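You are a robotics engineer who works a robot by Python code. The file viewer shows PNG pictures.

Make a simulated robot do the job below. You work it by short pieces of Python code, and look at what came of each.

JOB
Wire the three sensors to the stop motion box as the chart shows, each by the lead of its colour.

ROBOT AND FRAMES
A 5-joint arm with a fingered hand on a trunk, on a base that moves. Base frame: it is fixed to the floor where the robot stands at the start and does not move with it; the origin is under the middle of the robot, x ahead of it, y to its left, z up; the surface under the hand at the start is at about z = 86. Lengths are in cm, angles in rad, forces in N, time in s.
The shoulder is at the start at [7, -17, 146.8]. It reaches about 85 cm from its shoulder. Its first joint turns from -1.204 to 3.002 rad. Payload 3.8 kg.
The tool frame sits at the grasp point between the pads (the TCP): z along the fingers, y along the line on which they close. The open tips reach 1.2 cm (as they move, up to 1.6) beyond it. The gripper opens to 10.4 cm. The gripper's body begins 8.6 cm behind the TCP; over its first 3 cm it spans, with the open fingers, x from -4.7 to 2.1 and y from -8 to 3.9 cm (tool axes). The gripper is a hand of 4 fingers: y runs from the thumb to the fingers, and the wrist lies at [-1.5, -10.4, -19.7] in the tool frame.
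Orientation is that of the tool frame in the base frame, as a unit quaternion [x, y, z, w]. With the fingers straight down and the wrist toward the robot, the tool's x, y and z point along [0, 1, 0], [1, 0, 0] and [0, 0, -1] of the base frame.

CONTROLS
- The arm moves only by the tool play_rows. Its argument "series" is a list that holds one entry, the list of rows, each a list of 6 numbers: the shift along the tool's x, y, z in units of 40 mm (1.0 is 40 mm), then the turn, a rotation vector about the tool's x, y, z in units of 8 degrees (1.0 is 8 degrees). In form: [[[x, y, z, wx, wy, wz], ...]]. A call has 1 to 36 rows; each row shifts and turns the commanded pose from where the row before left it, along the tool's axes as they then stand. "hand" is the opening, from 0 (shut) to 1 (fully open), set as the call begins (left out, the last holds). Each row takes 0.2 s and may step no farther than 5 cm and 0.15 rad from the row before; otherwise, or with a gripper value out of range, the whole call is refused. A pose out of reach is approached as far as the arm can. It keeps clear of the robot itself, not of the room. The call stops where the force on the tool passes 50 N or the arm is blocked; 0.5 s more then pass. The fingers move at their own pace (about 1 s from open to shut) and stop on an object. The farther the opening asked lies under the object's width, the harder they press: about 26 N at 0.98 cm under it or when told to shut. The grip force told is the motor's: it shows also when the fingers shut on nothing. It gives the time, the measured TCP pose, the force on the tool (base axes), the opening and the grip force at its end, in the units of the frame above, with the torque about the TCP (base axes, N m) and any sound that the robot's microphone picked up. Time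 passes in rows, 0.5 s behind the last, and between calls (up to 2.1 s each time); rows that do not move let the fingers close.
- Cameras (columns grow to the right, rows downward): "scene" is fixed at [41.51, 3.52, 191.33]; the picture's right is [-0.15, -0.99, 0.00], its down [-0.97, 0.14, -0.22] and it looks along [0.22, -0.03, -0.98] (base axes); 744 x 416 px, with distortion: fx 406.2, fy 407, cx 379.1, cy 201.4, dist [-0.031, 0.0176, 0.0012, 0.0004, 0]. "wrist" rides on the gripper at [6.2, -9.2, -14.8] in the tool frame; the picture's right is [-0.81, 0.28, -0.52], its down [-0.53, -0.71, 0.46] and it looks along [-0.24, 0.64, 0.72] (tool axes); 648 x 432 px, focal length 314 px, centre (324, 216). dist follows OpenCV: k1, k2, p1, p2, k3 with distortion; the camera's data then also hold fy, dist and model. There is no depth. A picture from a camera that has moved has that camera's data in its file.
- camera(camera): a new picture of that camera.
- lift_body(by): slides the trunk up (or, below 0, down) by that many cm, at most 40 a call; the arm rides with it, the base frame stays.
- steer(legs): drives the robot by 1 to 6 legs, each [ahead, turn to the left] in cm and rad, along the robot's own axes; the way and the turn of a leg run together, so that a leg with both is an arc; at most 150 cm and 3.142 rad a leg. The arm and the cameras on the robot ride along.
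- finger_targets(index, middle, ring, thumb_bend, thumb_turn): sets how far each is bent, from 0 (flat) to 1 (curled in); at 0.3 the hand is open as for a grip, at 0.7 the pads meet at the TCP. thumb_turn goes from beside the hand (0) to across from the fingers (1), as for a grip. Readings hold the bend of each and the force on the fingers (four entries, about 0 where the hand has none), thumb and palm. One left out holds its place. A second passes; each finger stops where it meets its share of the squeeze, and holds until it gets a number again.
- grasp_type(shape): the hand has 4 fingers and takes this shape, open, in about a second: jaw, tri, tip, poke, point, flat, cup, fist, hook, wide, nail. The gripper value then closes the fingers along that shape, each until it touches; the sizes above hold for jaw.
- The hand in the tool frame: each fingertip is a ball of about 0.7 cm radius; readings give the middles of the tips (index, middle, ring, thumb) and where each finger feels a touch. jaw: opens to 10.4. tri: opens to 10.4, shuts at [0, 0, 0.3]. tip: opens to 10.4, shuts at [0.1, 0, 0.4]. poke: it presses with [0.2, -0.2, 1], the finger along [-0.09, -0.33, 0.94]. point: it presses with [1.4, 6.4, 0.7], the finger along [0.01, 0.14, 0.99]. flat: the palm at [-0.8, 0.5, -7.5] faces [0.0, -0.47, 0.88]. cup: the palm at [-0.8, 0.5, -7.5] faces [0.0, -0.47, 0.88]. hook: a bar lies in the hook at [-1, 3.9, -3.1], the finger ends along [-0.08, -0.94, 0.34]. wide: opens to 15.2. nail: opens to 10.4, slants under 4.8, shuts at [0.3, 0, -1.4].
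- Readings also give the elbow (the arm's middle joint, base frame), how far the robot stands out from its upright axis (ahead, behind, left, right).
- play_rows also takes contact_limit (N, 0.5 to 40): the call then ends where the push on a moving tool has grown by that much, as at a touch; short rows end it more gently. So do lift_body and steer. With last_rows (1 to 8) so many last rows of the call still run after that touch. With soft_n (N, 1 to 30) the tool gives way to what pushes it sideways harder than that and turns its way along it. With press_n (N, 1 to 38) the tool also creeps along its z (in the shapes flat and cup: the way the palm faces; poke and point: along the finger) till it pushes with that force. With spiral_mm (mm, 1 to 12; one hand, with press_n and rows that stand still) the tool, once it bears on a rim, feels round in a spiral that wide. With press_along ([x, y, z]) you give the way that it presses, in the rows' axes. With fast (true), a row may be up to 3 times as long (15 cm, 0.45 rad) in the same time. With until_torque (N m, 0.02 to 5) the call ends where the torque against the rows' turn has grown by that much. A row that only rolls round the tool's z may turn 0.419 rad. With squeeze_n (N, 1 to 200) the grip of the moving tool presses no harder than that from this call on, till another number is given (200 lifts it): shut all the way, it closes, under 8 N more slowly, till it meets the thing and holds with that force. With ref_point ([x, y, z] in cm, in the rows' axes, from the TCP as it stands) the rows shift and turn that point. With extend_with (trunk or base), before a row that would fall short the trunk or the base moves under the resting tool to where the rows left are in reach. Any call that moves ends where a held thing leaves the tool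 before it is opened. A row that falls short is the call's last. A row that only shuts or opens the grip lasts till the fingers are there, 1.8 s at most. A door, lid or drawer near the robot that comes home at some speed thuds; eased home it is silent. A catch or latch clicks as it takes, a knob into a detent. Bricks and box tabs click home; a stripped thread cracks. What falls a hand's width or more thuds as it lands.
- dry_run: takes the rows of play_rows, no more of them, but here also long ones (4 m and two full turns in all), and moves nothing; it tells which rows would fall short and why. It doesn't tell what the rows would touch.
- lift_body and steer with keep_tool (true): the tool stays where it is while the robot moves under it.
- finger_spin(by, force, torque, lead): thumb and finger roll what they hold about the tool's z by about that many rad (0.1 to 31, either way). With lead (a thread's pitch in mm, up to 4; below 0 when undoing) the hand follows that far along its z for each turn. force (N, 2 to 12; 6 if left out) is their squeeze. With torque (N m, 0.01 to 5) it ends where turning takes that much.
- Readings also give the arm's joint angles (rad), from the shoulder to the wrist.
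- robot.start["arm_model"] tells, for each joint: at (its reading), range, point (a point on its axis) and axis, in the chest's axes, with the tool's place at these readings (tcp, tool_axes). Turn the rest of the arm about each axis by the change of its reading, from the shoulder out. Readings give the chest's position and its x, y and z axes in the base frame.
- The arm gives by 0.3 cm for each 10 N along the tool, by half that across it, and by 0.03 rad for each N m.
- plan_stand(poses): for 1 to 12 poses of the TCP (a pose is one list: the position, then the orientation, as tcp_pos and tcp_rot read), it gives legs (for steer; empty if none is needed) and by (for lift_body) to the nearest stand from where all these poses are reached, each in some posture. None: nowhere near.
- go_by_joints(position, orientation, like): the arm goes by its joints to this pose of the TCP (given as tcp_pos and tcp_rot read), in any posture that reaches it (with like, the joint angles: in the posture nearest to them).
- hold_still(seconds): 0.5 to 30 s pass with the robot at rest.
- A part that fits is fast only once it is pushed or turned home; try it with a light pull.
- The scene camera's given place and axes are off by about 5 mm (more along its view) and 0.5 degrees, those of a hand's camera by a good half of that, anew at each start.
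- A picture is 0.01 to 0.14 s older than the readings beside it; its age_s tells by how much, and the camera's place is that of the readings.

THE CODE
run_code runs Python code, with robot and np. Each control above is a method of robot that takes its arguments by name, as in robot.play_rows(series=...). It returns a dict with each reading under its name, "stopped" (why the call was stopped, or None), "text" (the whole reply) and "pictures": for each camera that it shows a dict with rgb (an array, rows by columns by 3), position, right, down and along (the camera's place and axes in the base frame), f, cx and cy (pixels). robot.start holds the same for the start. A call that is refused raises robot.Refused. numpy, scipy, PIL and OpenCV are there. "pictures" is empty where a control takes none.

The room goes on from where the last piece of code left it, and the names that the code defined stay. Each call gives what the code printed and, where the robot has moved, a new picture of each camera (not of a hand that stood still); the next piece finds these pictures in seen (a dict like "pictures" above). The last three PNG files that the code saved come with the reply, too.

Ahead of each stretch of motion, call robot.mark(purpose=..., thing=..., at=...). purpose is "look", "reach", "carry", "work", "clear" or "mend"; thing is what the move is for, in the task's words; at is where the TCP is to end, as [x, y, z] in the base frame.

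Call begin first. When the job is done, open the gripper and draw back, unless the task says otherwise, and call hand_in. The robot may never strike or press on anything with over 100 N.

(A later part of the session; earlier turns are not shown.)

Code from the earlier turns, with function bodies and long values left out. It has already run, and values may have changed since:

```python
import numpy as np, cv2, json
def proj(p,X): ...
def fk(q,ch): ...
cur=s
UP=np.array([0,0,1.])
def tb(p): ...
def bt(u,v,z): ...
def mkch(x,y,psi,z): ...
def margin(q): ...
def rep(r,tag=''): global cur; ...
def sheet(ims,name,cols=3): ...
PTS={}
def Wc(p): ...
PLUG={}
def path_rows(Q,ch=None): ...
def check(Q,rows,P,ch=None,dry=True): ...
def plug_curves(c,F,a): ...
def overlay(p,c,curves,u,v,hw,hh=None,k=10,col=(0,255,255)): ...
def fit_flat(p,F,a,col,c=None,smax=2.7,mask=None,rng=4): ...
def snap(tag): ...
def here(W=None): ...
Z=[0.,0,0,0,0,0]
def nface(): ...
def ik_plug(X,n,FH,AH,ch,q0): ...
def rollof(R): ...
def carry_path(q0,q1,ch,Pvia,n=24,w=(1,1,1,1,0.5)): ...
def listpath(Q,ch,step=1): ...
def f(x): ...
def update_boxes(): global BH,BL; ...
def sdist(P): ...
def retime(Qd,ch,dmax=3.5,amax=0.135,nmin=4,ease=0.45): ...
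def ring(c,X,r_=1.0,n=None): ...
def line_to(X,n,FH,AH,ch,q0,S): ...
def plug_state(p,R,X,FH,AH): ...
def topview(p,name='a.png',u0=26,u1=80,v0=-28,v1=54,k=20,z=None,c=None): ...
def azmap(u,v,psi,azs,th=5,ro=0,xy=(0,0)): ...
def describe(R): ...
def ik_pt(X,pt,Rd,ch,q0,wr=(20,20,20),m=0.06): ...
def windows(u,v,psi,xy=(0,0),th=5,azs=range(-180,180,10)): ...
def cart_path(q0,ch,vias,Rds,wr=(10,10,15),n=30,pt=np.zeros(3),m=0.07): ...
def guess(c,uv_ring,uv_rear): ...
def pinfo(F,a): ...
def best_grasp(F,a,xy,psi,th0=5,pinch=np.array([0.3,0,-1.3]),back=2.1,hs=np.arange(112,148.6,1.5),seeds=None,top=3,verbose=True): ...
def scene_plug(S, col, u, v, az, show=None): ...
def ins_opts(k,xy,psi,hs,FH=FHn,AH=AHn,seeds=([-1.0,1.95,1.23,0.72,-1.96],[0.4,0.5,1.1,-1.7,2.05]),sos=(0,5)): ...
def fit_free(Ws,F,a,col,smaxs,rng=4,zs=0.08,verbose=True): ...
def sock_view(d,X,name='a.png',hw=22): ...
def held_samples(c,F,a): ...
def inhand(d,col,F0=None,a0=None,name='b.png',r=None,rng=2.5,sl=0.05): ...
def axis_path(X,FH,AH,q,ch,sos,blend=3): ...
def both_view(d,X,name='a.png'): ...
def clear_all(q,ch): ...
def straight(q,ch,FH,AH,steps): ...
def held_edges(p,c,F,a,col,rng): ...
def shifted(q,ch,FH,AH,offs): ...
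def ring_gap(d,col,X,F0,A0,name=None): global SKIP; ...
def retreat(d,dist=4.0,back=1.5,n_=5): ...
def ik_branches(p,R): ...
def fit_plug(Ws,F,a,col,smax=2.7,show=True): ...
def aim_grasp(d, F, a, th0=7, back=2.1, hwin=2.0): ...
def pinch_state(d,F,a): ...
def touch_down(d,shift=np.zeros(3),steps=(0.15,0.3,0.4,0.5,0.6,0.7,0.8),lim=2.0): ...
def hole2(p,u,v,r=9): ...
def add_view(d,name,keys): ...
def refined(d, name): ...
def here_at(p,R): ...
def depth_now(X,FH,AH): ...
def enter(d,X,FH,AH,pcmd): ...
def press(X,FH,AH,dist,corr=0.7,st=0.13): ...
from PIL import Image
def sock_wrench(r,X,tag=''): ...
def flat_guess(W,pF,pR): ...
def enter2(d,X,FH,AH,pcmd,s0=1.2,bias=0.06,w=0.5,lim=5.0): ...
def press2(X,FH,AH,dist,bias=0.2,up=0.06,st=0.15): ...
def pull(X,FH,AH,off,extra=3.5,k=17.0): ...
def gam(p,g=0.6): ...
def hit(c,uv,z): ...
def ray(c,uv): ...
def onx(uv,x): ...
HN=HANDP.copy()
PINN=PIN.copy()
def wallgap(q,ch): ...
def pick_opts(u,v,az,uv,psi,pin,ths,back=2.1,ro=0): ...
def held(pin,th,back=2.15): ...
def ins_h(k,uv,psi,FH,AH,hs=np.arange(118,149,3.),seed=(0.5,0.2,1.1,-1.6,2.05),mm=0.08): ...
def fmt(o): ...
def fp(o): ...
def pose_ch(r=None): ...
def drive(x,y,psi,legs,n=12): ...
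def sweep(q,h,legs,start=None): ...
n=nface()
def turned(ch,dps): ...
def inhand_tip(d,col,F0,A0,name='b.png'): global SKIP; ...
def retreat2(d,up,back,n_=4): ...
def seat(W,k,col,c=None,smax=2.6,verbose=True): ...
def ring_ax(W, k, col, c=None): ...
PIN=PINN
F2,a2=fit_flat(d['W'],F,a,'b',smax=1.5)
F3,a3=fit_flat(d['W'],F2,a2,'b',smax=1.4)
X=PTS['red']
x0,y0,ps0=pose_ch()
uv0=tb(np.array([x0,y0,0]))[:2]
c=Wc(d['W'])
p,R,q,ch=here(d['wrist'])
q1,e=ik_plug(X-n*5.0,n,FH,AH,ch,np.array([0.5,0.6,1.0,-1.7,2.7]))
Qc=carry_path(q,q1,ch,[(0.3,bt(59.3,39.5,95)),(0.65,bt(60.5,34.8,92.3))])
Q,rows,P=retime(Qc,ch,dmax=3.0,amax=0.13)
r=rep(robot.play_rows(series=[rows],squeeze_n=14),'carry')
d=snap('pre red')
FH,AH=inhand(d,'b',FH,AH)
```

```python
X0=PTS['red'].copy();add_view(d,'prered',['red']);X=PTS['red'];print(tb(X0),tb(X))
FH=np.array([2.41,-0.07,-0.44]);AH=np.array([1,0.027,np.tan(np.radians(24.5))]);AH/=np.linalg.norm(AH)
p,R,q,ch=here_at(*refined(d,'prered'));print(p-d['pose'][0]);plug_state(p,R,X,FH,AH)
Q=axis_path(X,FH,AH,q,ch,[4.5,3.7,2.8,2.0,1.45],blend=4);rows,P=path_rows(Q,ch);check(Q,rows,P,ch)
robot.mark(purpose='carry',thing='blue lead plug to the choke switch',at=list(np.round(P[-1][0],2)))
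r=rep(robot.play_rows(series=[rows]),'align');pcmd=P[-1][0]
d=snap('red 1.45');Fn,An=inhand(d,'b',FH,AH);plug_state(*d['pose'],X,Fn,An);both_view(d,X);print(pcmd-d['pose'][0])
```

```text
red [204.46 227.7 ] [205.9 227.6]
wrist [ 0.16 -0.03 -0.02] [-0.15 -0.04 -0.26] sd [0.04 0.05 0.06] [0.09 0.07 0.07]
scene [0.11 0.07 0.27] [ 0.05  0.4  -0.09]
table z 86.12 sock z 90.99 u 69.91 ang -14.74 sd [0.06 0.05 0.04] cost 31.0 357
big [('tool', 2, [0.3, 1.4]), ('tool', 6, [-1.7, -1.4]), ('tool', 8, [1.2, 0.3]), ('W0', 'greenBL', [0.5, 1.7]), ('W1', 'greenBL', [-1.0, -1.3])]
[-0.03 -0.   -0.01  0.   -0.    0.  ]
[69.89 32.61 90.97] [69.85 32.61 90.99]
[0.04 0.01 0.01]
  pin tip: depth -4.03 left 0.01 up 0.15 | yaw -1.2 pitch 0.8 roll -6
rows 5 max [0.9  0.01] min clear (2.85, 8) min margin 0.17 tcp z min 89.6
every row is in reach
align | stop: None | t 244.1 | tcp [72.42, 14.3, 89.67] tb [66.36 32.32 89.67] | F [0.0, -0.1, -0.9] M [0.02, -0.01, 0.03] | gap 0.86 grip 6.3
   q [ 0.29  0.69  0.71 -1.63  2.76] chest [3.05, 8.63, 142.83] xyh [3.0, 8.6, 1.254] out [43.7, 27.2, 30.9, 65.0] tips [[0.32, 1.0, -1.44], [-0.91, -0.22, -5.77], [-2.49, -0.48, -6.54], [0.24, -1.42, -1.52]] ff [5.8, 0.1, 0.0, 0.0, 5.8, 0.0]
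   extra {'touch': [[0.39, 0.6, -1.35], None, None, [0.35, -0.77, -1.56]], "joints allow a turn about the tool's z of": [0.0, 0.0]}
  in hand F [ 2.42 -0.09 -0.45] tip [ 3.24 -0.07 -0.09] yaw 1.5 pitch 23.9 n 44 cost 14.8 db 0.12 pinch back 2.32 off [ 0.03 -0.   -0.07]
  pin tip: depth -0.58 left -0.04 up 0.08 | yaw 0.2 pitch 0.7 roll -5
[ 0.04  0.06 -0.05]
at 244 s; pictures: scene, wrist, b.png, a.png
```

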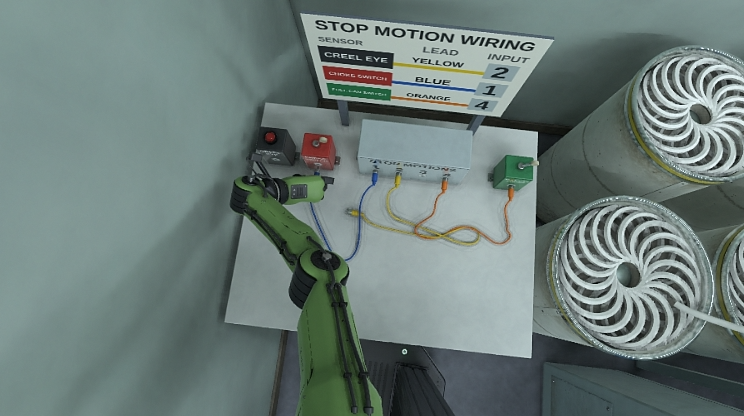

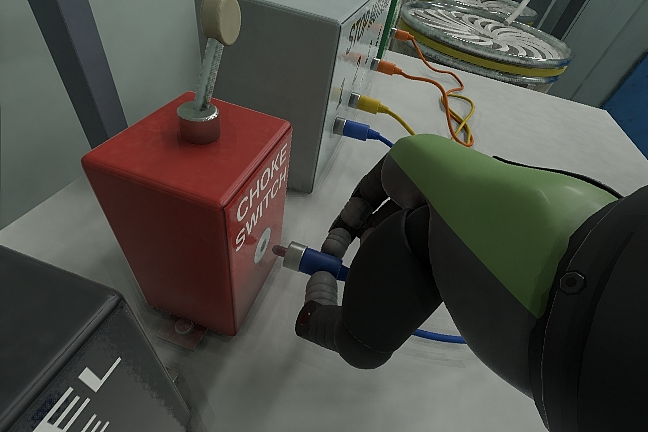

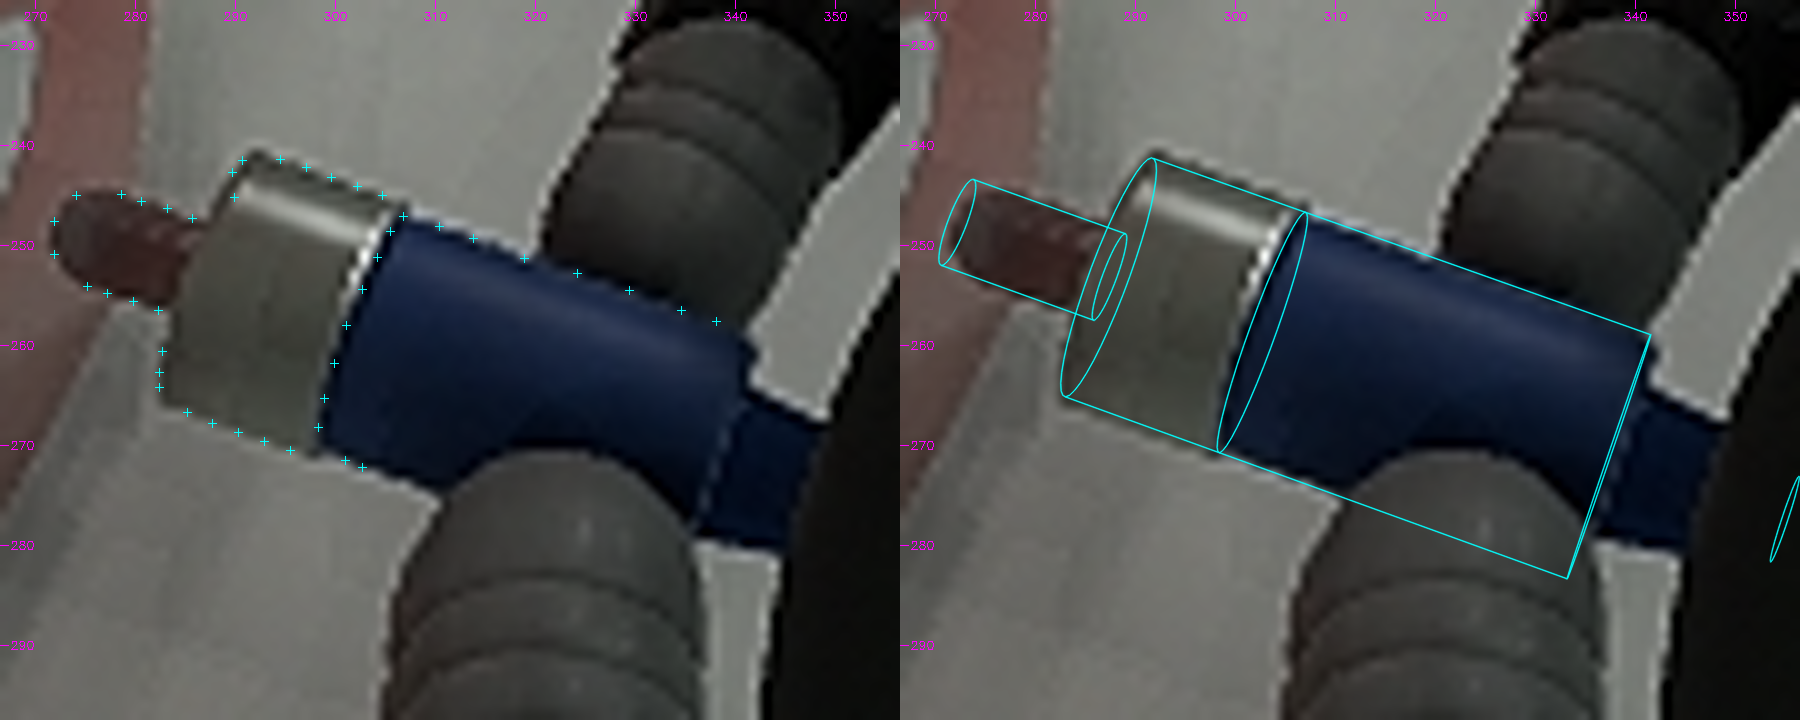

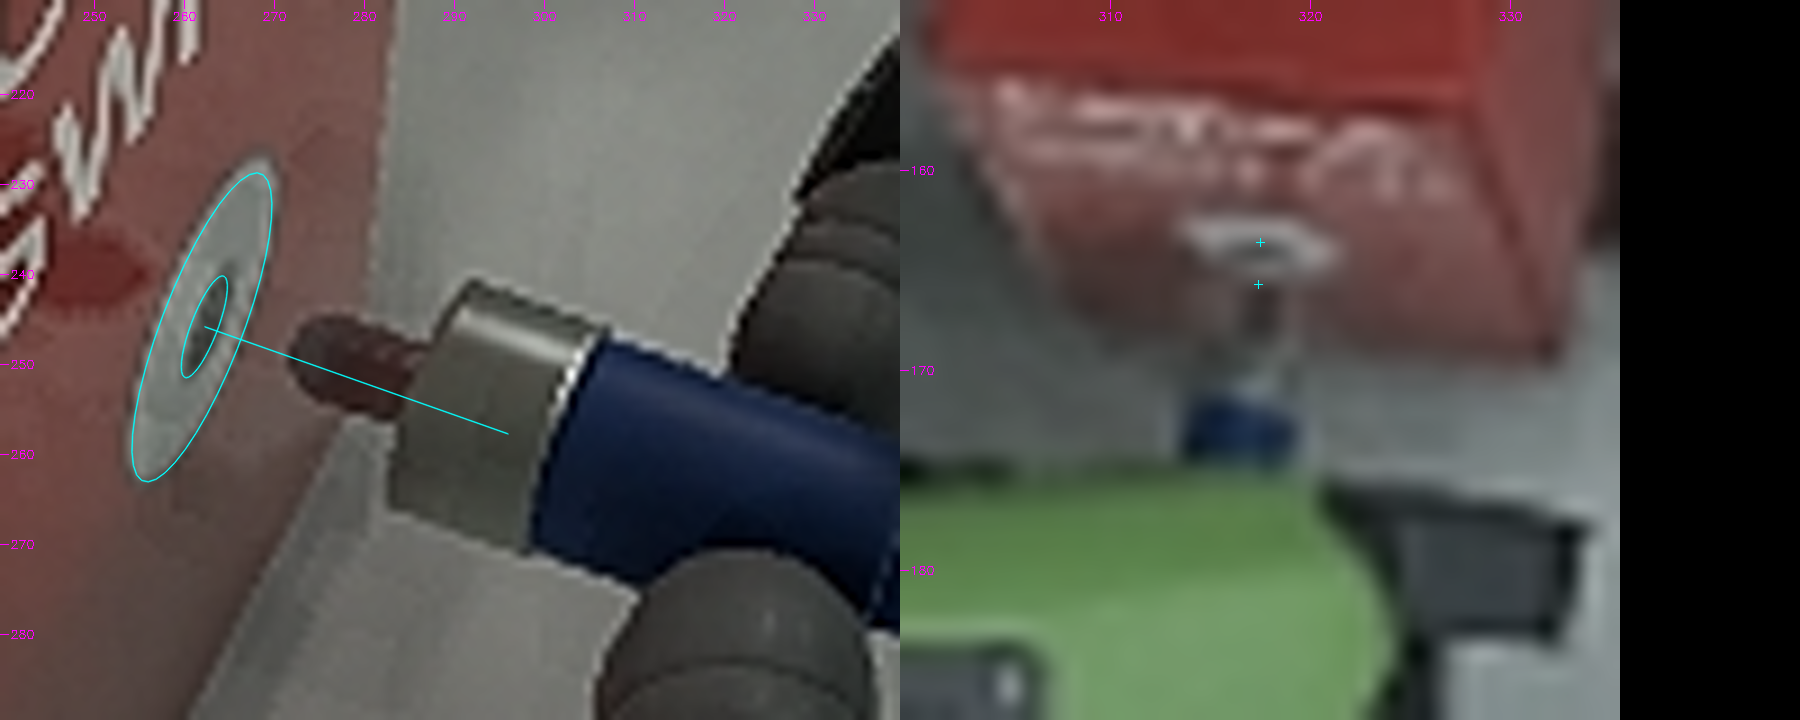

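```python
robot.mark(purpose='work',thing='press the blue plug into the choke switch',at=list(np.round(d['pose'][0]+nface()*1.5,2)))
n=nface();enter2(d,X,FH,AH,pcmd,s0=1.27,bias=0.0,lim=4.0);sock_wrench(cur,X)
d=snap('red enter');both_view(d,X)
```

```text
enter | stop: stopped in row 9: the force on the tool changed by as much as was asked; the commanded pose now lies on the row's line, as far along as the tool got | t 246.3 | tcp [73.38, 14.24, 89.68] tb [67.31 32.51 89.68] | F [-1.1, -1.1, -0.6] M [0.0, -0.05, -0.03] | gap 0.8 grip 13.3
   q [ 0.33  0.7   0.64 -1.58  2.75] chest [3.08, 8.49, 142.8] xyh [3.0, 8.6, 1.254] out [43.7, 27.2, 30.9, 66.0] tips [[0.38, 1.05, -1.4], [-0.91, -0.22, -5.77], [-2.49, -0.48, -6.54], [0.3, -1.38, -1.61]] ff [10.9, 0.0, 0.0, 0.0, 9.6, 0.0]
   extra {'touch': [[0.46, 0.44, -1.41], None, None, [0.29, -0.78, -1.42]], "joints allow a turn about the tool's z of": [0.0, 0.0], 'stopped in row 9': "the force on the tool changed by as much as was asked; the commanded pose now lies on the row's line, as far along as the tool got"}
   depth 0.39 left 0.06 up 0.03 | force axial -0.8 left -1.3 up -0.6 heard None
 F n,l,z [-0.8 -1.3 -0.6] Msock n,l,z [-0.   -0.05  0.  ] | tool F [-1.   1.3  0.3] M [-0.01  0.05 -0.  ]
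at 246 s; pictures: scene, wrist, a.png
```

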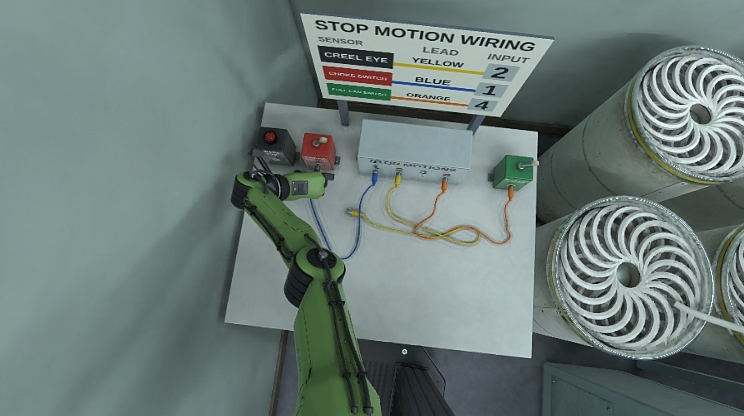

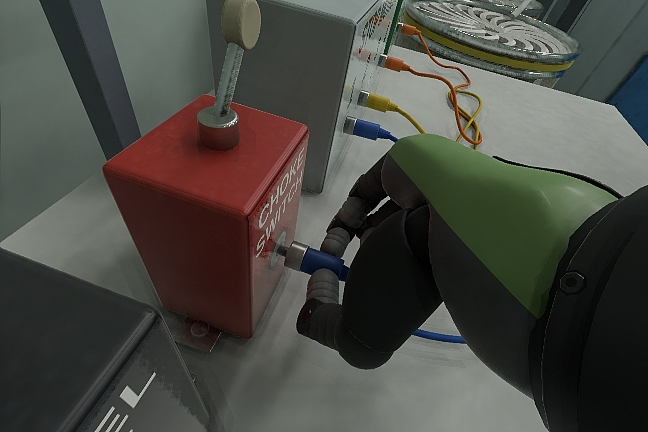

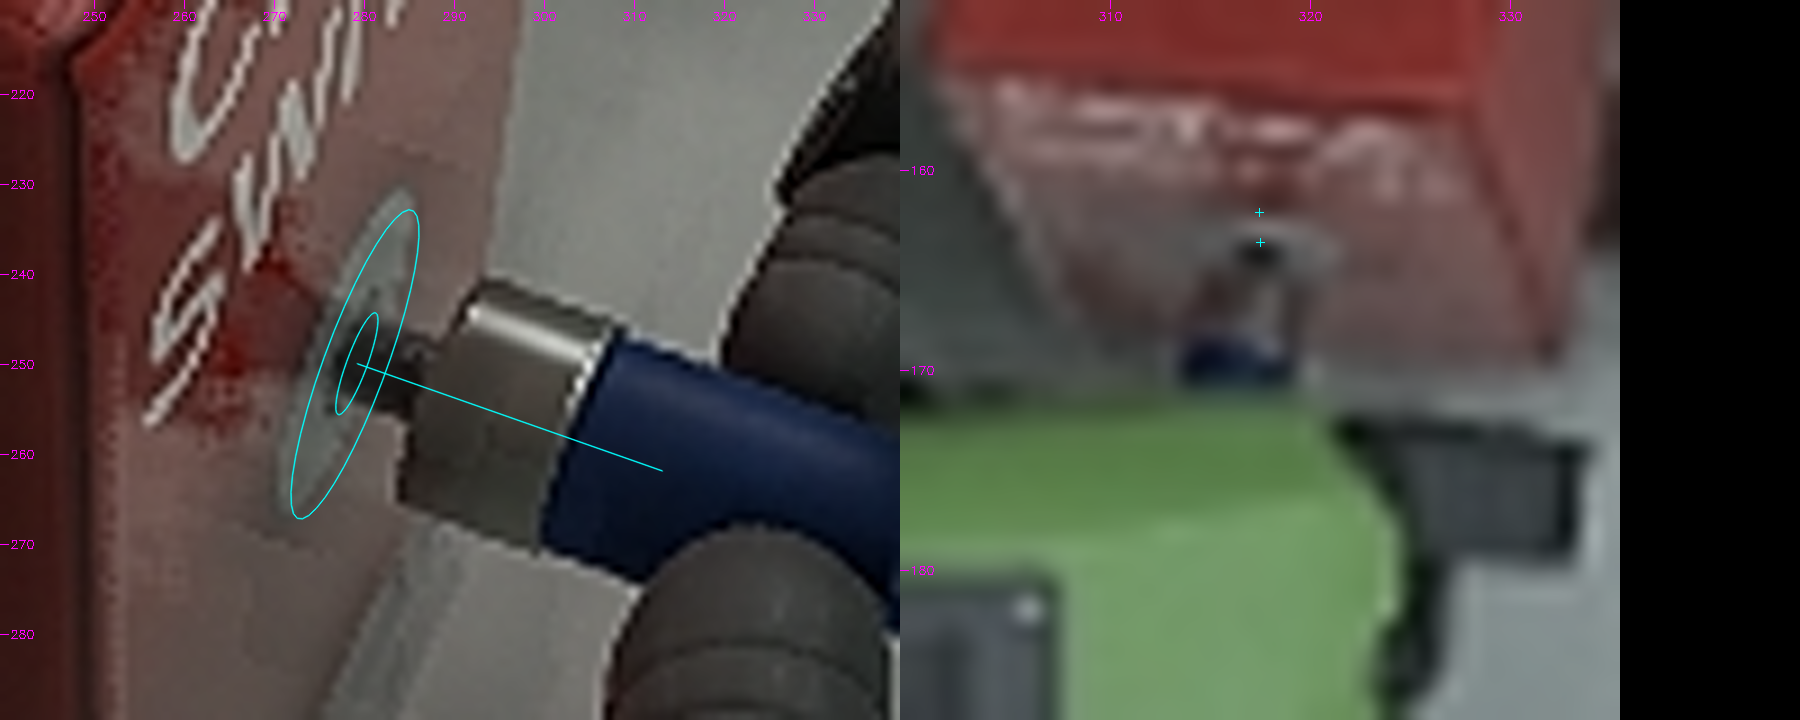

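```python
off=press2(X,FH,AH,1.5,bias=0.06,up=0.05)
d=snap('red press');both_view(d,X);print(ring_ax(d['W'],'red','b'))
```

```text
margin 0.28
press | stop: None | t 248.8 | tcp [74.33, 14.03, 89.54] tb [68.28 32.55 89.54] | F [-13.8, -0.3, -1.8] M [0.04, -0.23, -0.04] | gap 0.83 grip 13.9
   q [ 0.37  0.71  0.55 -1.51  2.73] chest [2.77, 8.66, 142.97] xyh [3.0, 8.6, 1.254] out [43.4, 27.2, 30.9, 67.2] tips [[0.44, 0.98, -1.42], [-0.94, -0.14, -5.9], [-2.53, -0.35, -6.61], [0.22, -1.09, -1.63]] ff [14.5, 0.0, 0.1, 0.0, 9.9, 0.0]
   extra {'mean force': [-14.46, -0.95, -1.26], 'touch': [[0.49, 0.6, -1.29], None, None, [0.25, -0.83, -1.56]], "joints allow a turn about the tool's z of": [0.0, 0.0], 'heard': 'snap'}
   depth 1.33 left 0.10 up 0.00 | force axial -13.7 left -4.6 up -1.3 heard snap
 F n,l,z [-13.7  -4.6  -1.3] Msock n,l,z [ 0.03 -0.03  0.03] | tool F [-13.2   4.3  -4.4] M [ 0.04  0.04 -0.01]
[-0.03 -0.02 -0.02 -0.04 -0.05]
at 249 s; pictures: scene, wrist, a.png
```

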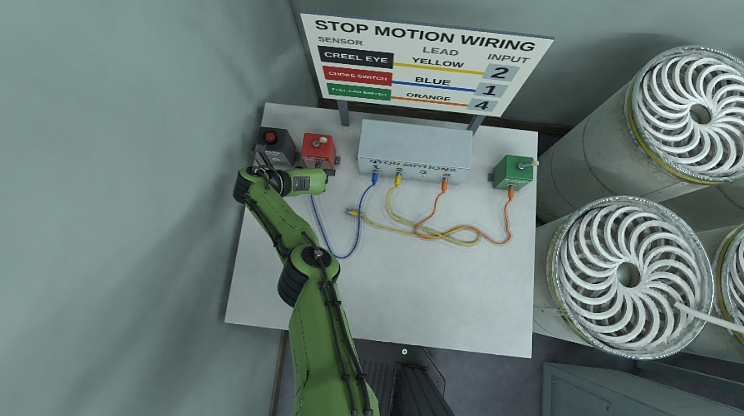

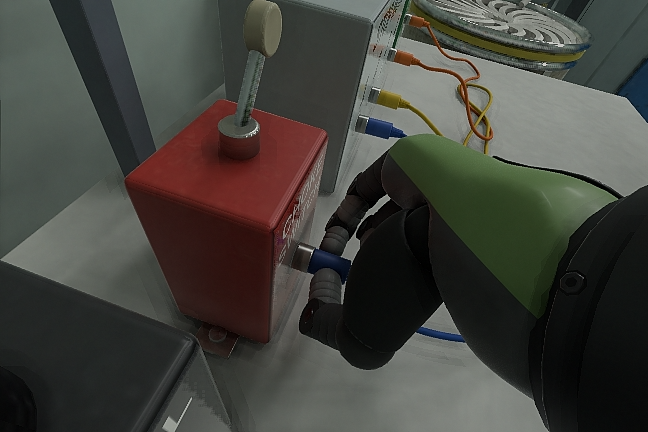

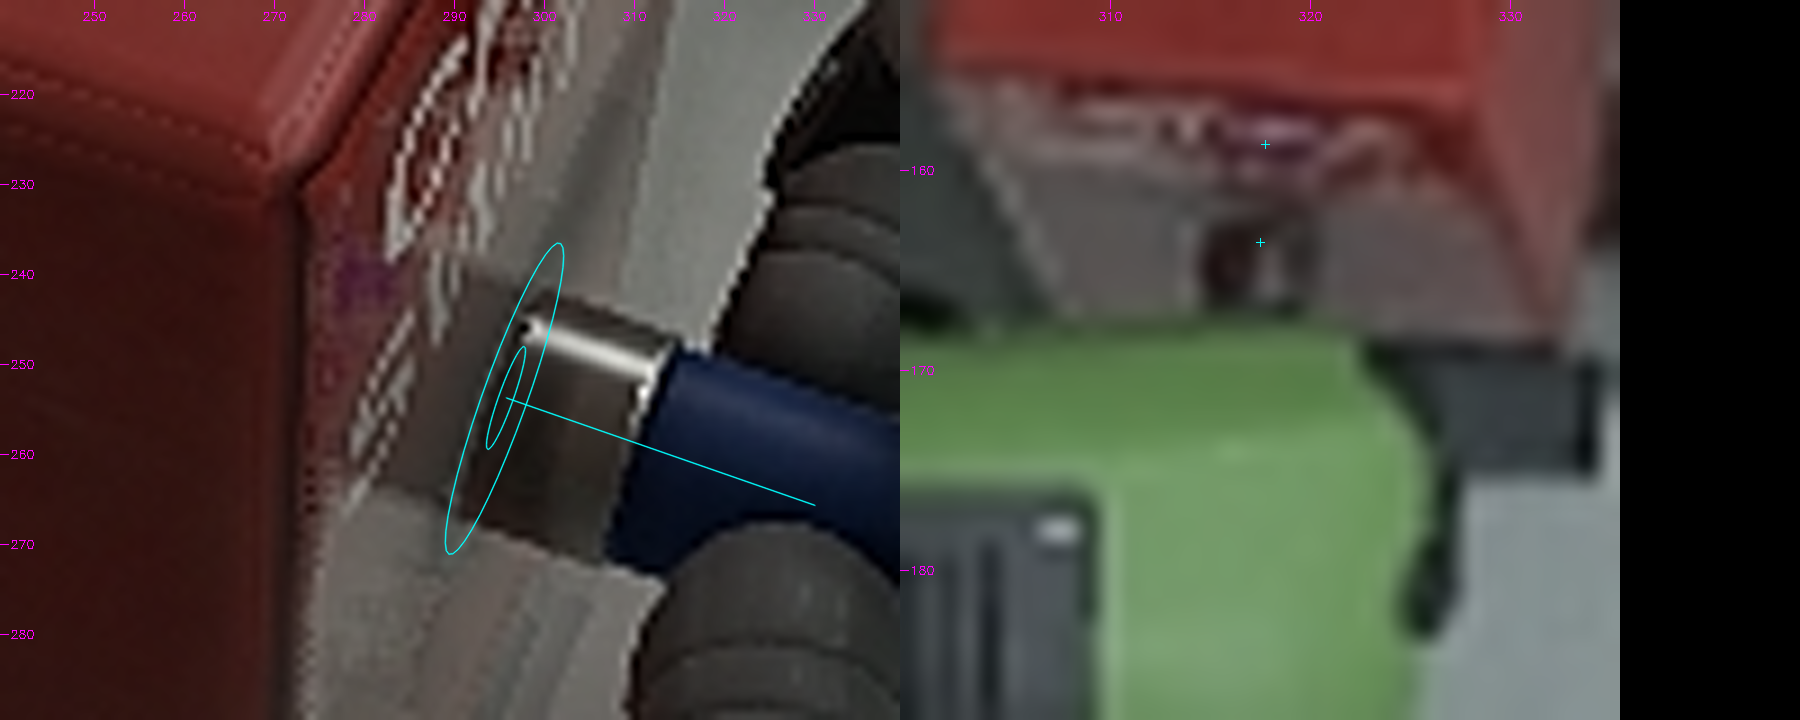

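```python
robot.mark(purpose='work',thing='light pull on the blue plug in the choke switch',at=list(np.round(d['pose'][0]-n*0.2,2)))
pull(X,FH,AH,off+np.cross(UP,n)*0.08,extra=3.3,k=18.0)
d=snap('red pull');print(ring_ax(d['W'],'red','b'),[ring_ax(d['W'],k,col).tolist() for k,col in (('in1','b'),('in2','y'))])
```

```text
pull | stop: None | t 250.3 | tcp [74.11, 13.92, 89.51] tb [68.1  32.39 89.51] | F [2.1, -1.1, 1.2] M [0.04, 0.02, 0.05] | gap 0.8 grip 7.0
   q [ 0.35  0.71  0.59 -1.54  2.73] chest [3.09, 8.66, 142.85] xyh [3.0, 8.6, 1.254] out [43.5, 27.2, 30.9, 66.7] tips [[0.31, 1.0, -1.45], [-0.94, -0.14, -5.9], [-2.53, -0.35, -6.61], [0.45, -1.3, -1.58]] ff [5.9, 0.0, 0.1, 0.0, 5.4, 0.1]
   extra {'mean force': [1.5, -0.85, 0.75], 'touch': [[0.38, 0.46, -1.27], None, None, [0.45, -0.84, -1.6]], "joints allow a turn about the tool's z of": [0.0, 0.0]}
   depth 1.11 left 0.01 up -0.10 | force axial 1.7 left -0.4 up 0.8 heard None
[0.09 0.07 0.05 0.05 0.03] [[0.03, 0.04, 0.05, 0.04, 0.04], [0.09, 0.09, 0.09, 0.08, 0.07]]
at 250 s; pictures: scene, wrist
```

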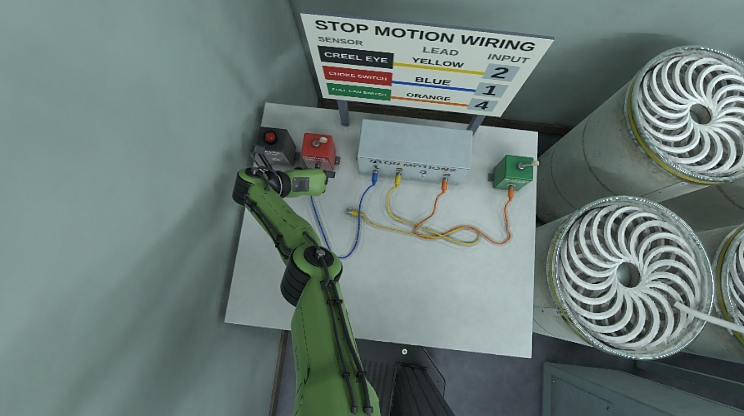

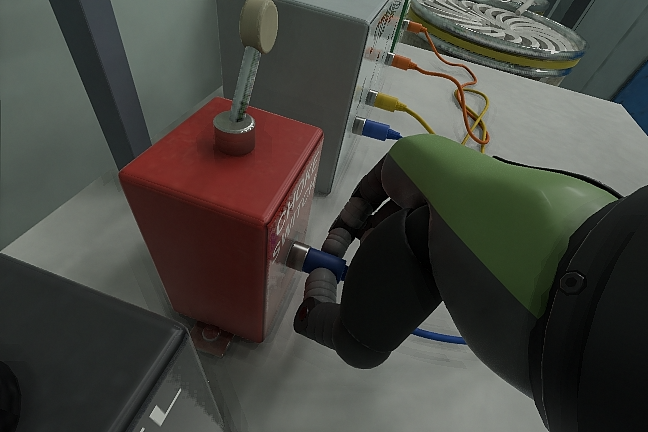

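```python
rows,P=retreat2(d,4.5,3.5,n_=4)
robot.mark(purpose='clear',thing='blue lead plug in the choke switch',at=list(np.round(P[-1][0],2)))
r=rep(robot.play_rows(series=[[Z]+rows],hand=0.27,squeeze_n=10),'release')
d=snap('red done');topview(d['scene'],'a.png',u0=42,u1=74,v0=5,v1=45,k=36);print(ring_ax(d['W'],'red','b'),[ring_ax(d['W'],k,col).tolist() for k,col in (('in1','b'),('in2','y'))])
PLUG['y1']=scene_plug(d['scene'],'y',59,21.9,88)
Image.fromarray(d['wrist']['rgb']).resize((1296,864),Image.LANCZOS).save('b.png')
```

```text
rows 4 max [1.84 0.04] min clear (1.16, 8) min margin 0.12 tcp z min 89.5
release | stop: None | t 253.0 | tcp [70.57, 14.74, 94.14] tb [64.46 32.28 94.14] | F [0.1, -0.3, 0.3] M [0.01, 0.0, 0.0] | gap 2.84 grip 0.1
   q [ 0.21  0.72  0.96 -1.9   2.74] chest [3.07, 8.67, 142.84] xyh [3.0, 8.6, 1.254] out [45.0, 27.2, 30.9, 63.0] tips [[0.26, 2.1, -1.4], [-0.91, -0.33, -4.85], [-2.49, -0.74, -5.45], [0.21, -2.14, -1.52]] ff [0.0, 0.0, 0.0, 0.0, 0.0, 0.0]
   extra {"joints allow a turn about the tool's z of": [0.0, 0.0]}
[0.08 0.07 0.06 0.06 0.05] [[0.08, 0.08, 0.08, 0.08, 0.08], [0.12, 0.12, 0.11, 0.1, 0.08]]
  scene centre [59.02 22.45] az 84.8 misfit 0.16
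at 253 s; pictures: scene, wrist, a.png, b.png
```

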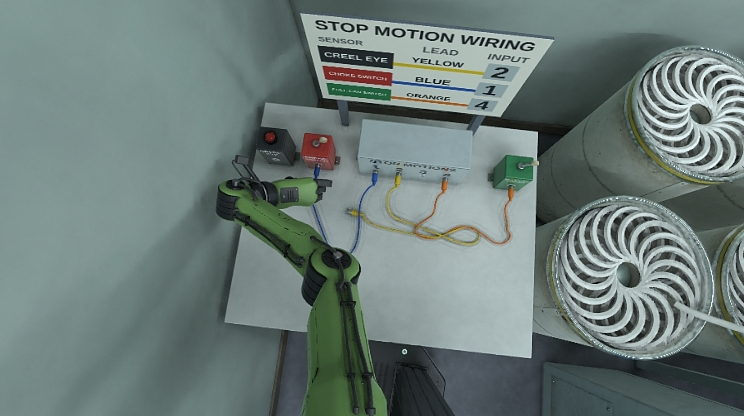

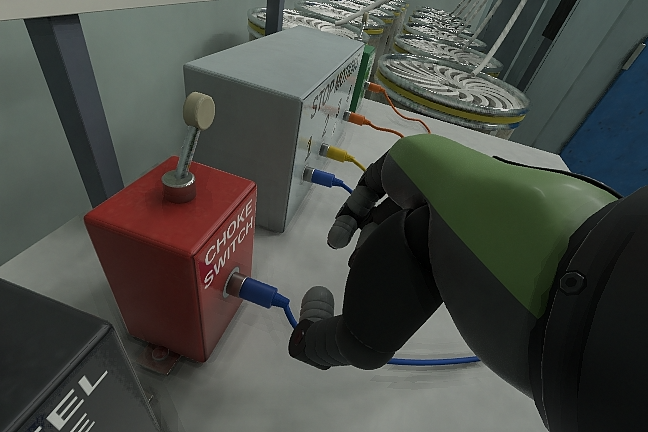

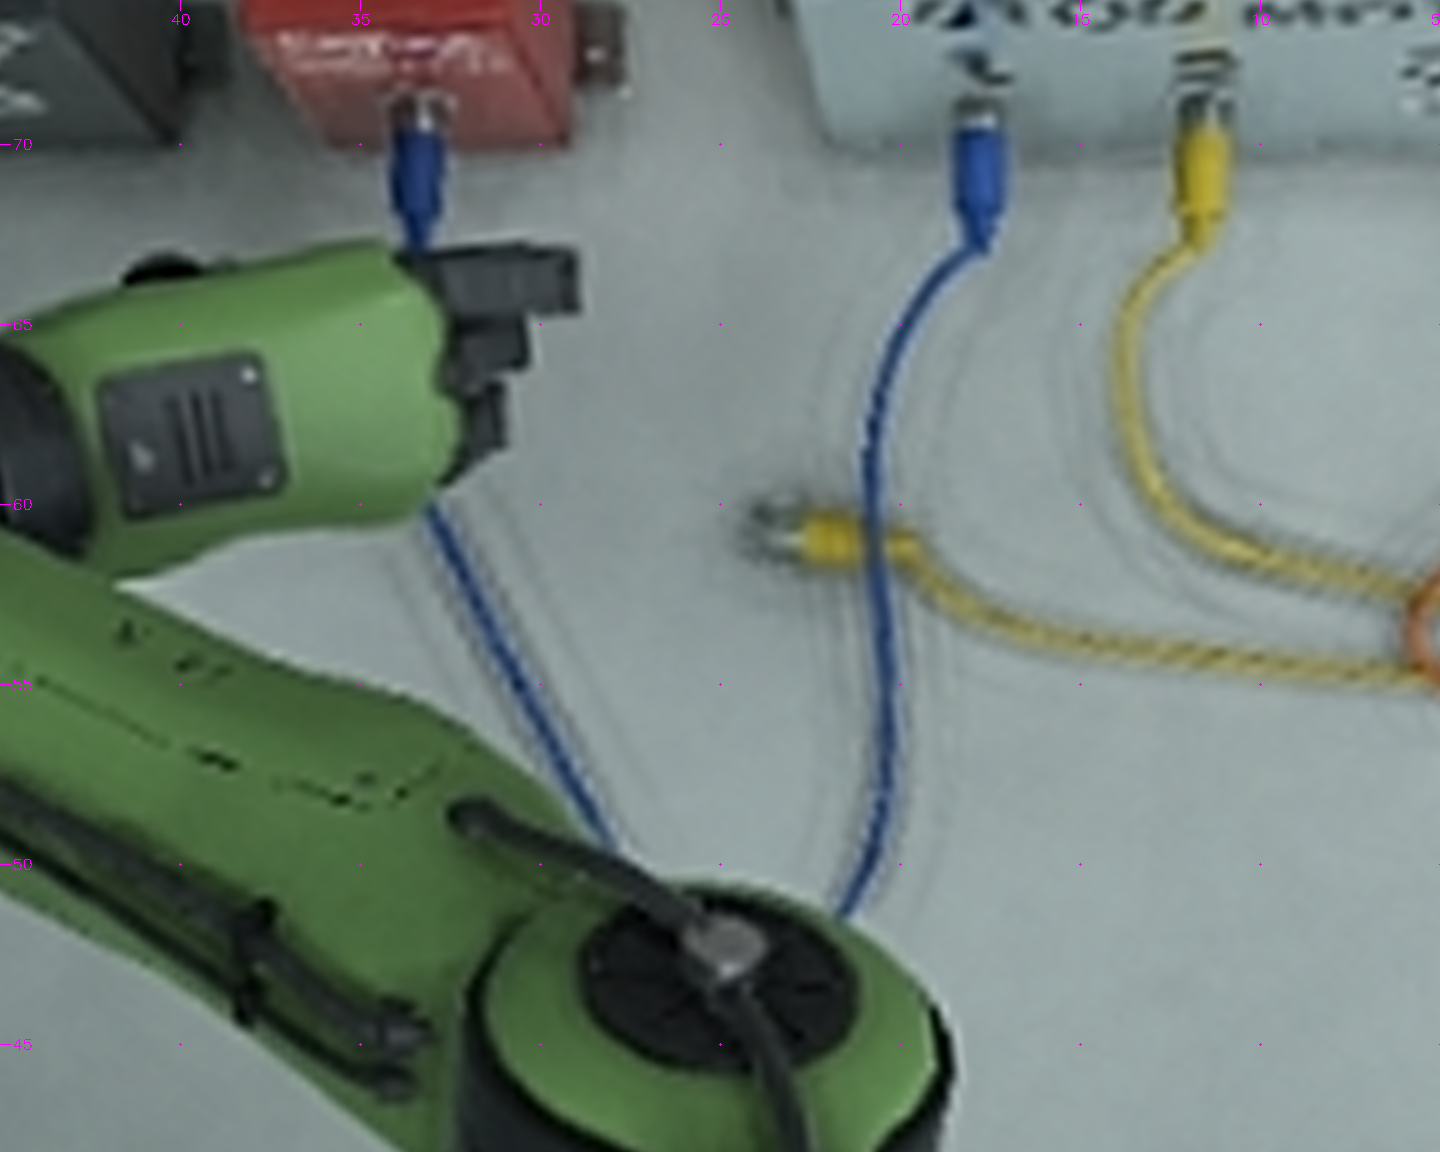

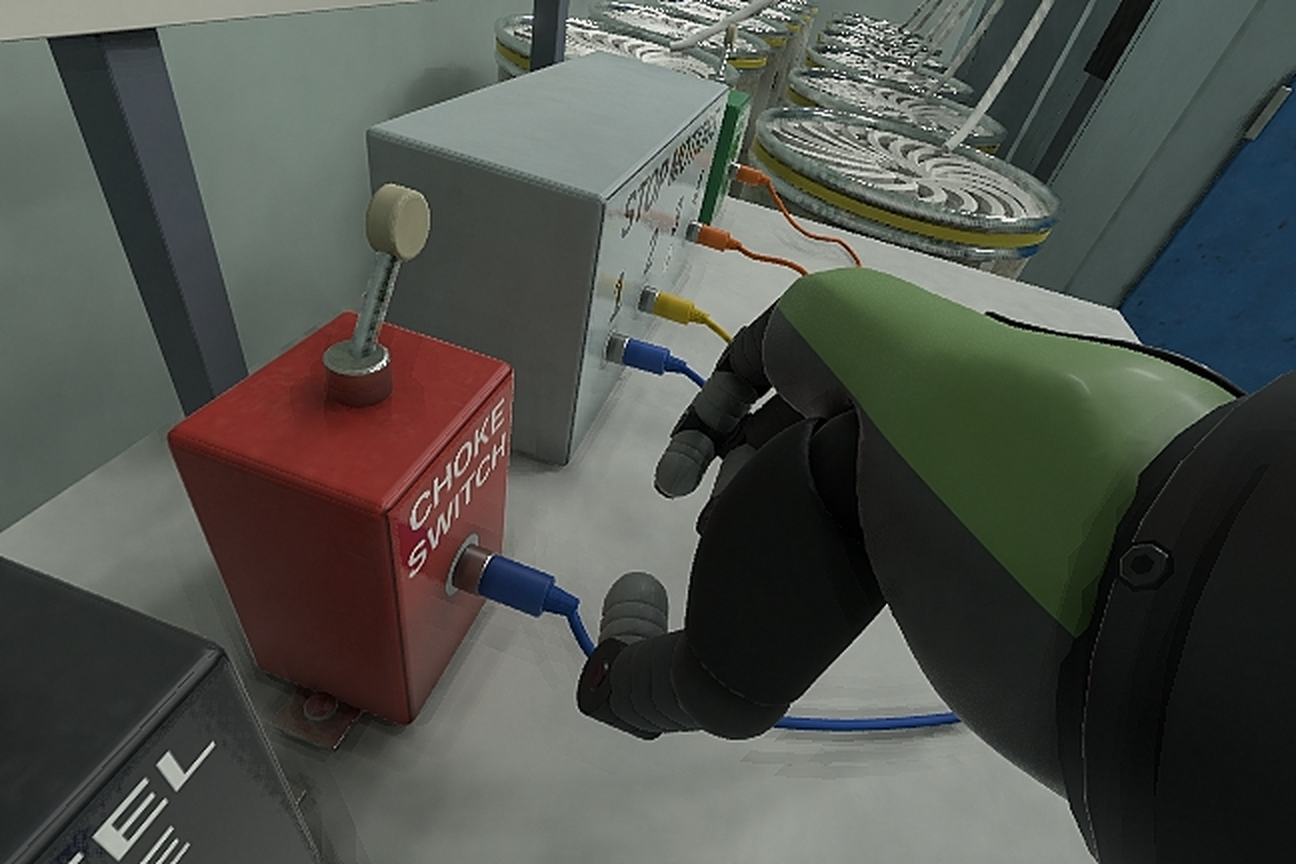

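```python
HANDP=HN
for s_ in (0,4):
    for psi in (40,44,48,52):
        e_=drive(*pose_ch(),[[s_,np.radians(psi)-pose_ch()[2]]])[-1];uv=tb(np.array([e_[0],e_[1],0]))[:2]
        for th in (8,14):
            o=pick_opts(59.0,22.1,86,uv,psi,PINN,(th,));b=ins_h('black',uv,psi,*held(PINN,th),hs=np.arange(120,148,2.))
            print(s_,psi,np.round(uv,1),'th',th,'| y1',[(x[1],x[3]) for x in o],'| black',[(int(x[0]),x[1],x[2],x[3],round(x[4][2],2)) for x in b[::2]])
```

```text
0 40 [0.7 9.1] th 8 | y1 [(135.5, 0.77)] | black [(126, 32, 0.13, 5.2, np.float64(0.63)), (130, 33, 0.24, 5.3, np.float64(0.46))]
0 40 [0.7 9.1] th 14 | y1 [(138.4, 0.85)] | black [(124, 35, 0.12, 5.5, np.float64(0.89)), (128, 36, 0.23, 5.5, np.float64(0.79)), (132, 36, 0.35, 5.5, np.float64(0.64)), (136, 37, 0.36, 5.6, np.float64(0.4))]
0 44 [0.7 9.1] th 8 | y1 [(138.2, 0.83)] | black [(128, 29, 0.13, 4.2, np.float64(0.59)), (132, 30, 0.25, 4.6, np.float64(0.39))]
0 44 [0.7 9.1] th 14 | y1 [(139.8, 0.88)] | black [(126, 32, 0.11, 4.8, np.float64(0.86)), (130, 32, 0.23, 4.9, np.float64(0.74)), (134, 33, 0.36, 5.2, np.float64(0.58))]
0 48 [0.7 9.1] th 8 | y1 [(140.2, 0.88)] | black [(128, 26, 0.08, 2.9, np.float64(0.61)), (132, 27, 0.21, 3.3, np.float64(0.43))]
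0 48 [0.7 9.1] th 14 | y1 [(140.6, 0.83)] | black [(128, 28, 0.12, 3.5, np.float64(0.81)), (132, 29, 0.24, 3.7, np.float64(0.68)), (136, 30, 0.37, 4.2, np.float64(0.48))]
0 52 [0.7 9.1] th 8 | y1 [(141.8, 0.8)] | black [(130, 23, 0.1, 1.8, np.float64(0.54))]
0 52 [0.7 9.1] th 14 | y1 [(140.9, 0.74)] | black [(130, 24, 0.12, 2.2, np.float64(0.74)), (134, 25, 0.25, 2.6, np.float64(0.59)), (138, 28, 0.3, 3.5, np.float64(0.33))]
4 40 [ 2.  12.8] th 8 | y1 [(137.8, 0.76)] | black [(130, 29, 0.11, 4.0, np.float64(0.8)), (134, 29, 0.24, 4.2, np.float64(0.65)), (138, 31, 0.36, 4.7, np.float64(0.39))]
4 40 [ 2.  12.8] th 14 | y1 [(139.6, 0.82)] | black [(128, 32, 0.11, 4.9, np.float64(1.02)), (132, 32, 0.23, 5.0, np.float64(0.91)), (136, 33, 0.37, 5.2, np.float64(0.77)), (140, 34, 0.44, 5.4, np.float64(0.56))]
4 44 [ 1.9 12.9] th 8 | y1 [(139.6, 0.81)] | black [(132, 25, 0.12, 2.7, np.float64(0.74)), (136, 26, 0.26, 3.1, np.float64(0.56))]
4 44 [ 1.9 12.9] th 14 | y1 [(140.1, 0.78)] | black [(130, 28, 0.11, 3.5, np.float64(0.97)), (134, 29, 0.24, 3.7, np.float64(0.85)), (138, 30, 0.38, 4.1, np.float64(0.68)), (142, 32, 0.38, 4.8, np.float64(0.41))]
4 48 [ 1.7 12.9] th 8 | y1 [(140.8, 0.75)] | black [(134, 22, 0.14, 1.5, np.float64(0.65)), (138, 24, 0.28, 2.2, np.float64(0.42))]
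4 48 [ 1.7 12.9] th 14 | y1 [(139.9, 0.68)] | black [(132, 24, 0.12, 2.1, np.float64(0.9)), (136, 25, 0.25, 2.4, np.float64(0.76)), (140, 27, 0.39, 3.0, np.float64(0.57))]
4 52 [ 1.6 13. ] th 8 | y1 [(141.6, 0.66)] | black [(134, 18, 0.1, 0.2, np.float64(0.62)), (138, 20, 0.25, 0.9, np.float64(0.4))]
4 52 [ 1.6 13. ] th 14 | y1 [(138.9, 0.55)] | black [(134, 20, 0.13, 0.7, np.float64(0.81)), (138, 22, 0.27, 1.2, np.float64(0.65)), (142, 24, 0.36, 2.2, np.float64(0.39))]
at 253 s; pictures: none, as the robot has not moved
```

```python
p,R,q,ch=here(d['wrist']);h=ch[0][2]
legs=[[5.0,float(np.radians(41)-pose_ch()[2])]];e_=drive(*pose_ch(),legs)[-1];uv=tb(np.array([e_[0],e_[1],0]))[:2];cE=mkch(*e_,h)
for th in (10,12,14):
    o=pick_opts(59.0,22.1,86,uv,41,PINN,(th,));print(th,o,[(int(x[0]),x[1],x[2],x[3],round(x[4][2],2)) for x in ins_h('black',uv,41,*held(PINN,th),hs=np.arange(134,146,2.))])
qg=pick_opts(59.0,22.1,86,uv,41,PINN,(12,))[0][2];Rg=fk(qg,cE)[1]
qh=ik_pt(bt(59,22.5,94),PIN,Rg,cE,qg,(10,10,10),m=0.08);print(qh,describe(fk(qh,cE)[1]))
pe=fk(qh,ch)[0];print(tb(pe))
Qc=carry_path(q,qh,ch,[(0.3,bt(57,32.5,95)),(0.65,bt(50.5,37,94.5))])
Q,rows,P=retime(Qc,ch,dmax=3.0,amax=0.14);check(Q,rows,P,ch);listpath(Q,ch,2);print([wallgap(x,ch)[0] for x in Q]);sweep(qh,h,legs)
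```

```text
10 [(10, 139.1, array([-0.32,  0.63,  1.73, -1.03,  1.42]), 0.78, (24.9, 21))] [(134, 28, 0.21, 3.8, np.float64(0.79)), (136, 29, 0.28, 3.9, np.float64(0.71)), (138, 29, 0.35, 4.1, np.float64(0.61)), (140, 30, 0.43, 4.4, np.float64(0.47))]
12 [(12, 139.5, array([-0.33,  0.63,  1.71, -0.97,  1.45]), 0.8, (25.5, 21))] [(134, 29, 0.23, 4.1, np.float64(0.85)), (136, 30, 0.3, 4.2, np.float64(0.77)), (138, 30, 0.37, 4.4, np.float64(0.68)), (140, 31, 0.45, 4.7, np.float64(0.57)), (142, 32, 0.37, 5.0, np.float64(0.4))]
14 [(14, 139.8, array([-0.34,  0.64,  1.7 , -0.92,  1.48]), 0.81, (26.0, 21))] [(134, 31, 0.26, 4.4, np.float64(0.9)), (136, 31, 0.32, 4.6, np.float64(0.83)), (138, 32, 0.39, 4.7, np.float64(0.75)), (140, 32, 0.43, 5.0, np.float64(0.65)), (142, 33, 0.43, 5.3, np.float64(0.51))]
[-0.33  0.68  1.84 -1.09  1.48] [85.8 11.9 -1.7]
[45.08 45.8  92.46]
rows 18 max [2.88 0.14] min clear (2.4, 4) min margin 0.05 tcp z min 92.5
every row is in reach
[ 0.21  0.72  0.96 -1.9   2.74] tb [64.48 32.36 94.22] az 0 el 0 clear (2.63, 4)
[ 0.15  0.71  1.08 -1.96  2.63] tb [62.61 32.17 94.33] az 6 el -4 clear (2.95, 4)
[ 0.03  0.73  1.28 -1.96  2.43] tb [61.04 32.19 94.42] az 20 el -11 clear (4.56, 21)
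[-0.07  0.73  1.45 -1.96  2.23] tb [58.73 32.38 94.63] az 33 el -19 clear (4.29, 21)
[-0.13  0.72  1.6  -1.96  2.02] tb [55.35 33.3  94.71] az 47 el -27 clear (3.81, 21)
[-0.21  0.72  1.74 -1.86  1.87] tb [52.93 34.86 94.59] az 64 el -29 clear (4.28, 21)
[-0.31  0.75  1.85 -1.69  1.76] tb [51.28 36.39 94.41] az 81 el -28 clear (5.94, 21)
[-0.38  0.77  1.91 -1.48  1.64] tb [49.34 38.62 94.1 ] az 97 el -25 clear (7.51, 21)
[-0.38  0.73  1.89 -1.21  1.53] tb [46.62 42.77 93.19] az 111 el -18 clear (6.82, 9)
[-0.33  0.68  1.84 -1.09  1.48] tb [45.08 45.8  92.46] az 115 el -13 clear (3.92, 9)
[2.6, 2.4, 2.9, 3.8, 4.6, 4.4, 4.3, 4.2, 3.8, 3.6, 4.3, 5.1, 5.9, 6.8, 7.5, 8.0, 6.8, 5.0, 3.9]
  sweep clear (4.04, 9) wall (4.0, 9) end base [ 2.3 13.8] psi 41.0 tcp [59.1 22.5 92.5]
at 253 s; pictures: scene, wrist
```

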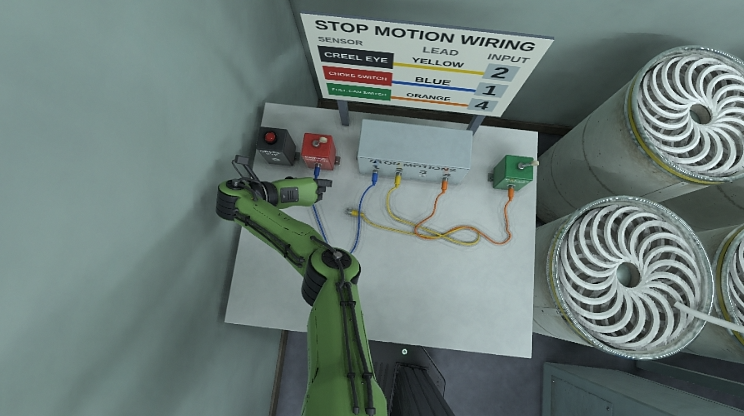

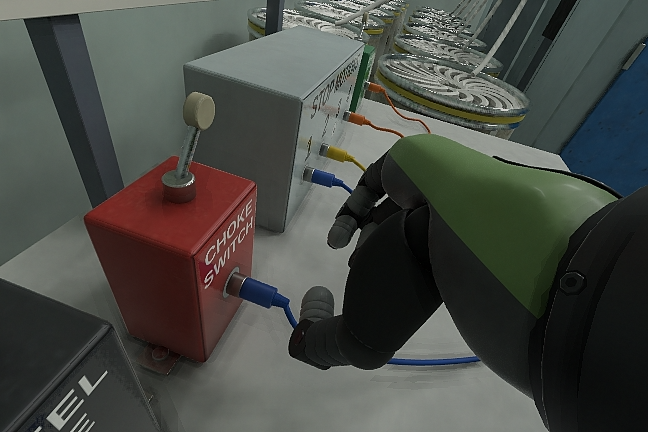

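```python
robot.mark(purpose='reach',thing='free plug of the yellow lead',at=list(np.round(bt(59,21.6,85.35),2)))
r=rep(robot.play_rows(series=[rows]),'swing');assert r['stopped'] is None
r=rep(robot.steer(legs=legs),'drive')
d=snap('y1 hover');c=Wc(d['W']);F,a=PLUG['y1'];F=F-a*0.35
F,a=fit_flat(d['W'],F,a,'y',smax=2.2);print(pinfo(F,a));uv=proj(c,F-a*1.5)[0];sheet([overlay(gam(d['W']),c,plug_curves(c,F,a),*uv,70,60,8)],'b.png')
```

```text
swing | stop: None | t 257.7 | tcp [55.2, 32.64, 92.63] tb [45.03 45.66 92.63] | F [0.3, 0.3, -0.2] M [-0.01, 0.0, -0.01] | gap 2.84 grip 0.1
   q [-0.34  0.68  1.85 -1.11  1.49] chest [3.07, 8.68, 142.84] xyh [3.0, 8.6, 1.254] out [42.3, 27.2, 30.9, 48.1] tips [[0.26, 2.1, -1.4], [-0.91, -0.33, -4.85], [-2.49, -0.74, -5.45], [0.21, -2.14, -1.52]] ff [0.0, 0.0, 0.0, 0.0, 0.0, 0.1]
   extra {"joints allow a turn about the tool's z of": [0.349, 0.0]}
drive | stop: None | t 259.7 | tcp [62.96, 7.31, 92.65] tb [59.   23.15 92.65] | F [0.3, 0.2, -0.1] M [0.01, -0.02, -0.01] | gap 2.84 grip 0.1
   q [-0.34  0.68  1.84 -1.1   1.49] chest [5.7, 12.79, 142.87] xyh [5.94, 13.13, 0.727] out [42.3, 27.2, 30.9, 48.1] tips [[0.26, 2.1, -1.4], [-0.91, -0.33, -4.85], [-2.49, -0.74, -5.45], [0.21, -2.14, -1.52]] ff [0.0, 0.1, 0.1, 0.1, 0.0, 0.0]
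Traceback (most recent call last):
  File "code17", line 34, in fit_flat
    so=least_squares(lambda x:np.r_[edge_res(c,*mk(x),E,smax,x[3]),x[3]*0.3],x,loss='soft_l1',f_scale=0.3);x=so.x
  File "code17", line 34, in <lambda>
    so=least_squares(lambda x:np.r_[edge_res(c,*mk(x),E,smax,x[3]),x[3]*0.3],x,loss='soft_l1',f_scale=0.3);x=so.x
                                    ~~~~~~~~^^^^^^^^^^^^^^^^^^^^^^
  File "code17", line 28, in edge_res
    S=plug_samples(c,F,a,smax=smax);P=proj(c,[S[i][0] for i,_,_ in E])
                                      ~~~~^^^^^^^^^^^^^^^^^^^^^^^^^^^^
  File "code2", line 15, in proj
    X=np.atleast_2d(X)-np.array(p['position']); z=X@np.array(p['along']); x=X@np.array(p['right'])/z; y=X@np.array(p['down'])/z
      ~~~~~~~~~~~~~~~~^~~~~~~~~~~~~~~~~~~~~~~~
ValueError: operands could not be broadcast together with shapes (1,0) (3,)
at 260 s; pictures: scene, wrist
```

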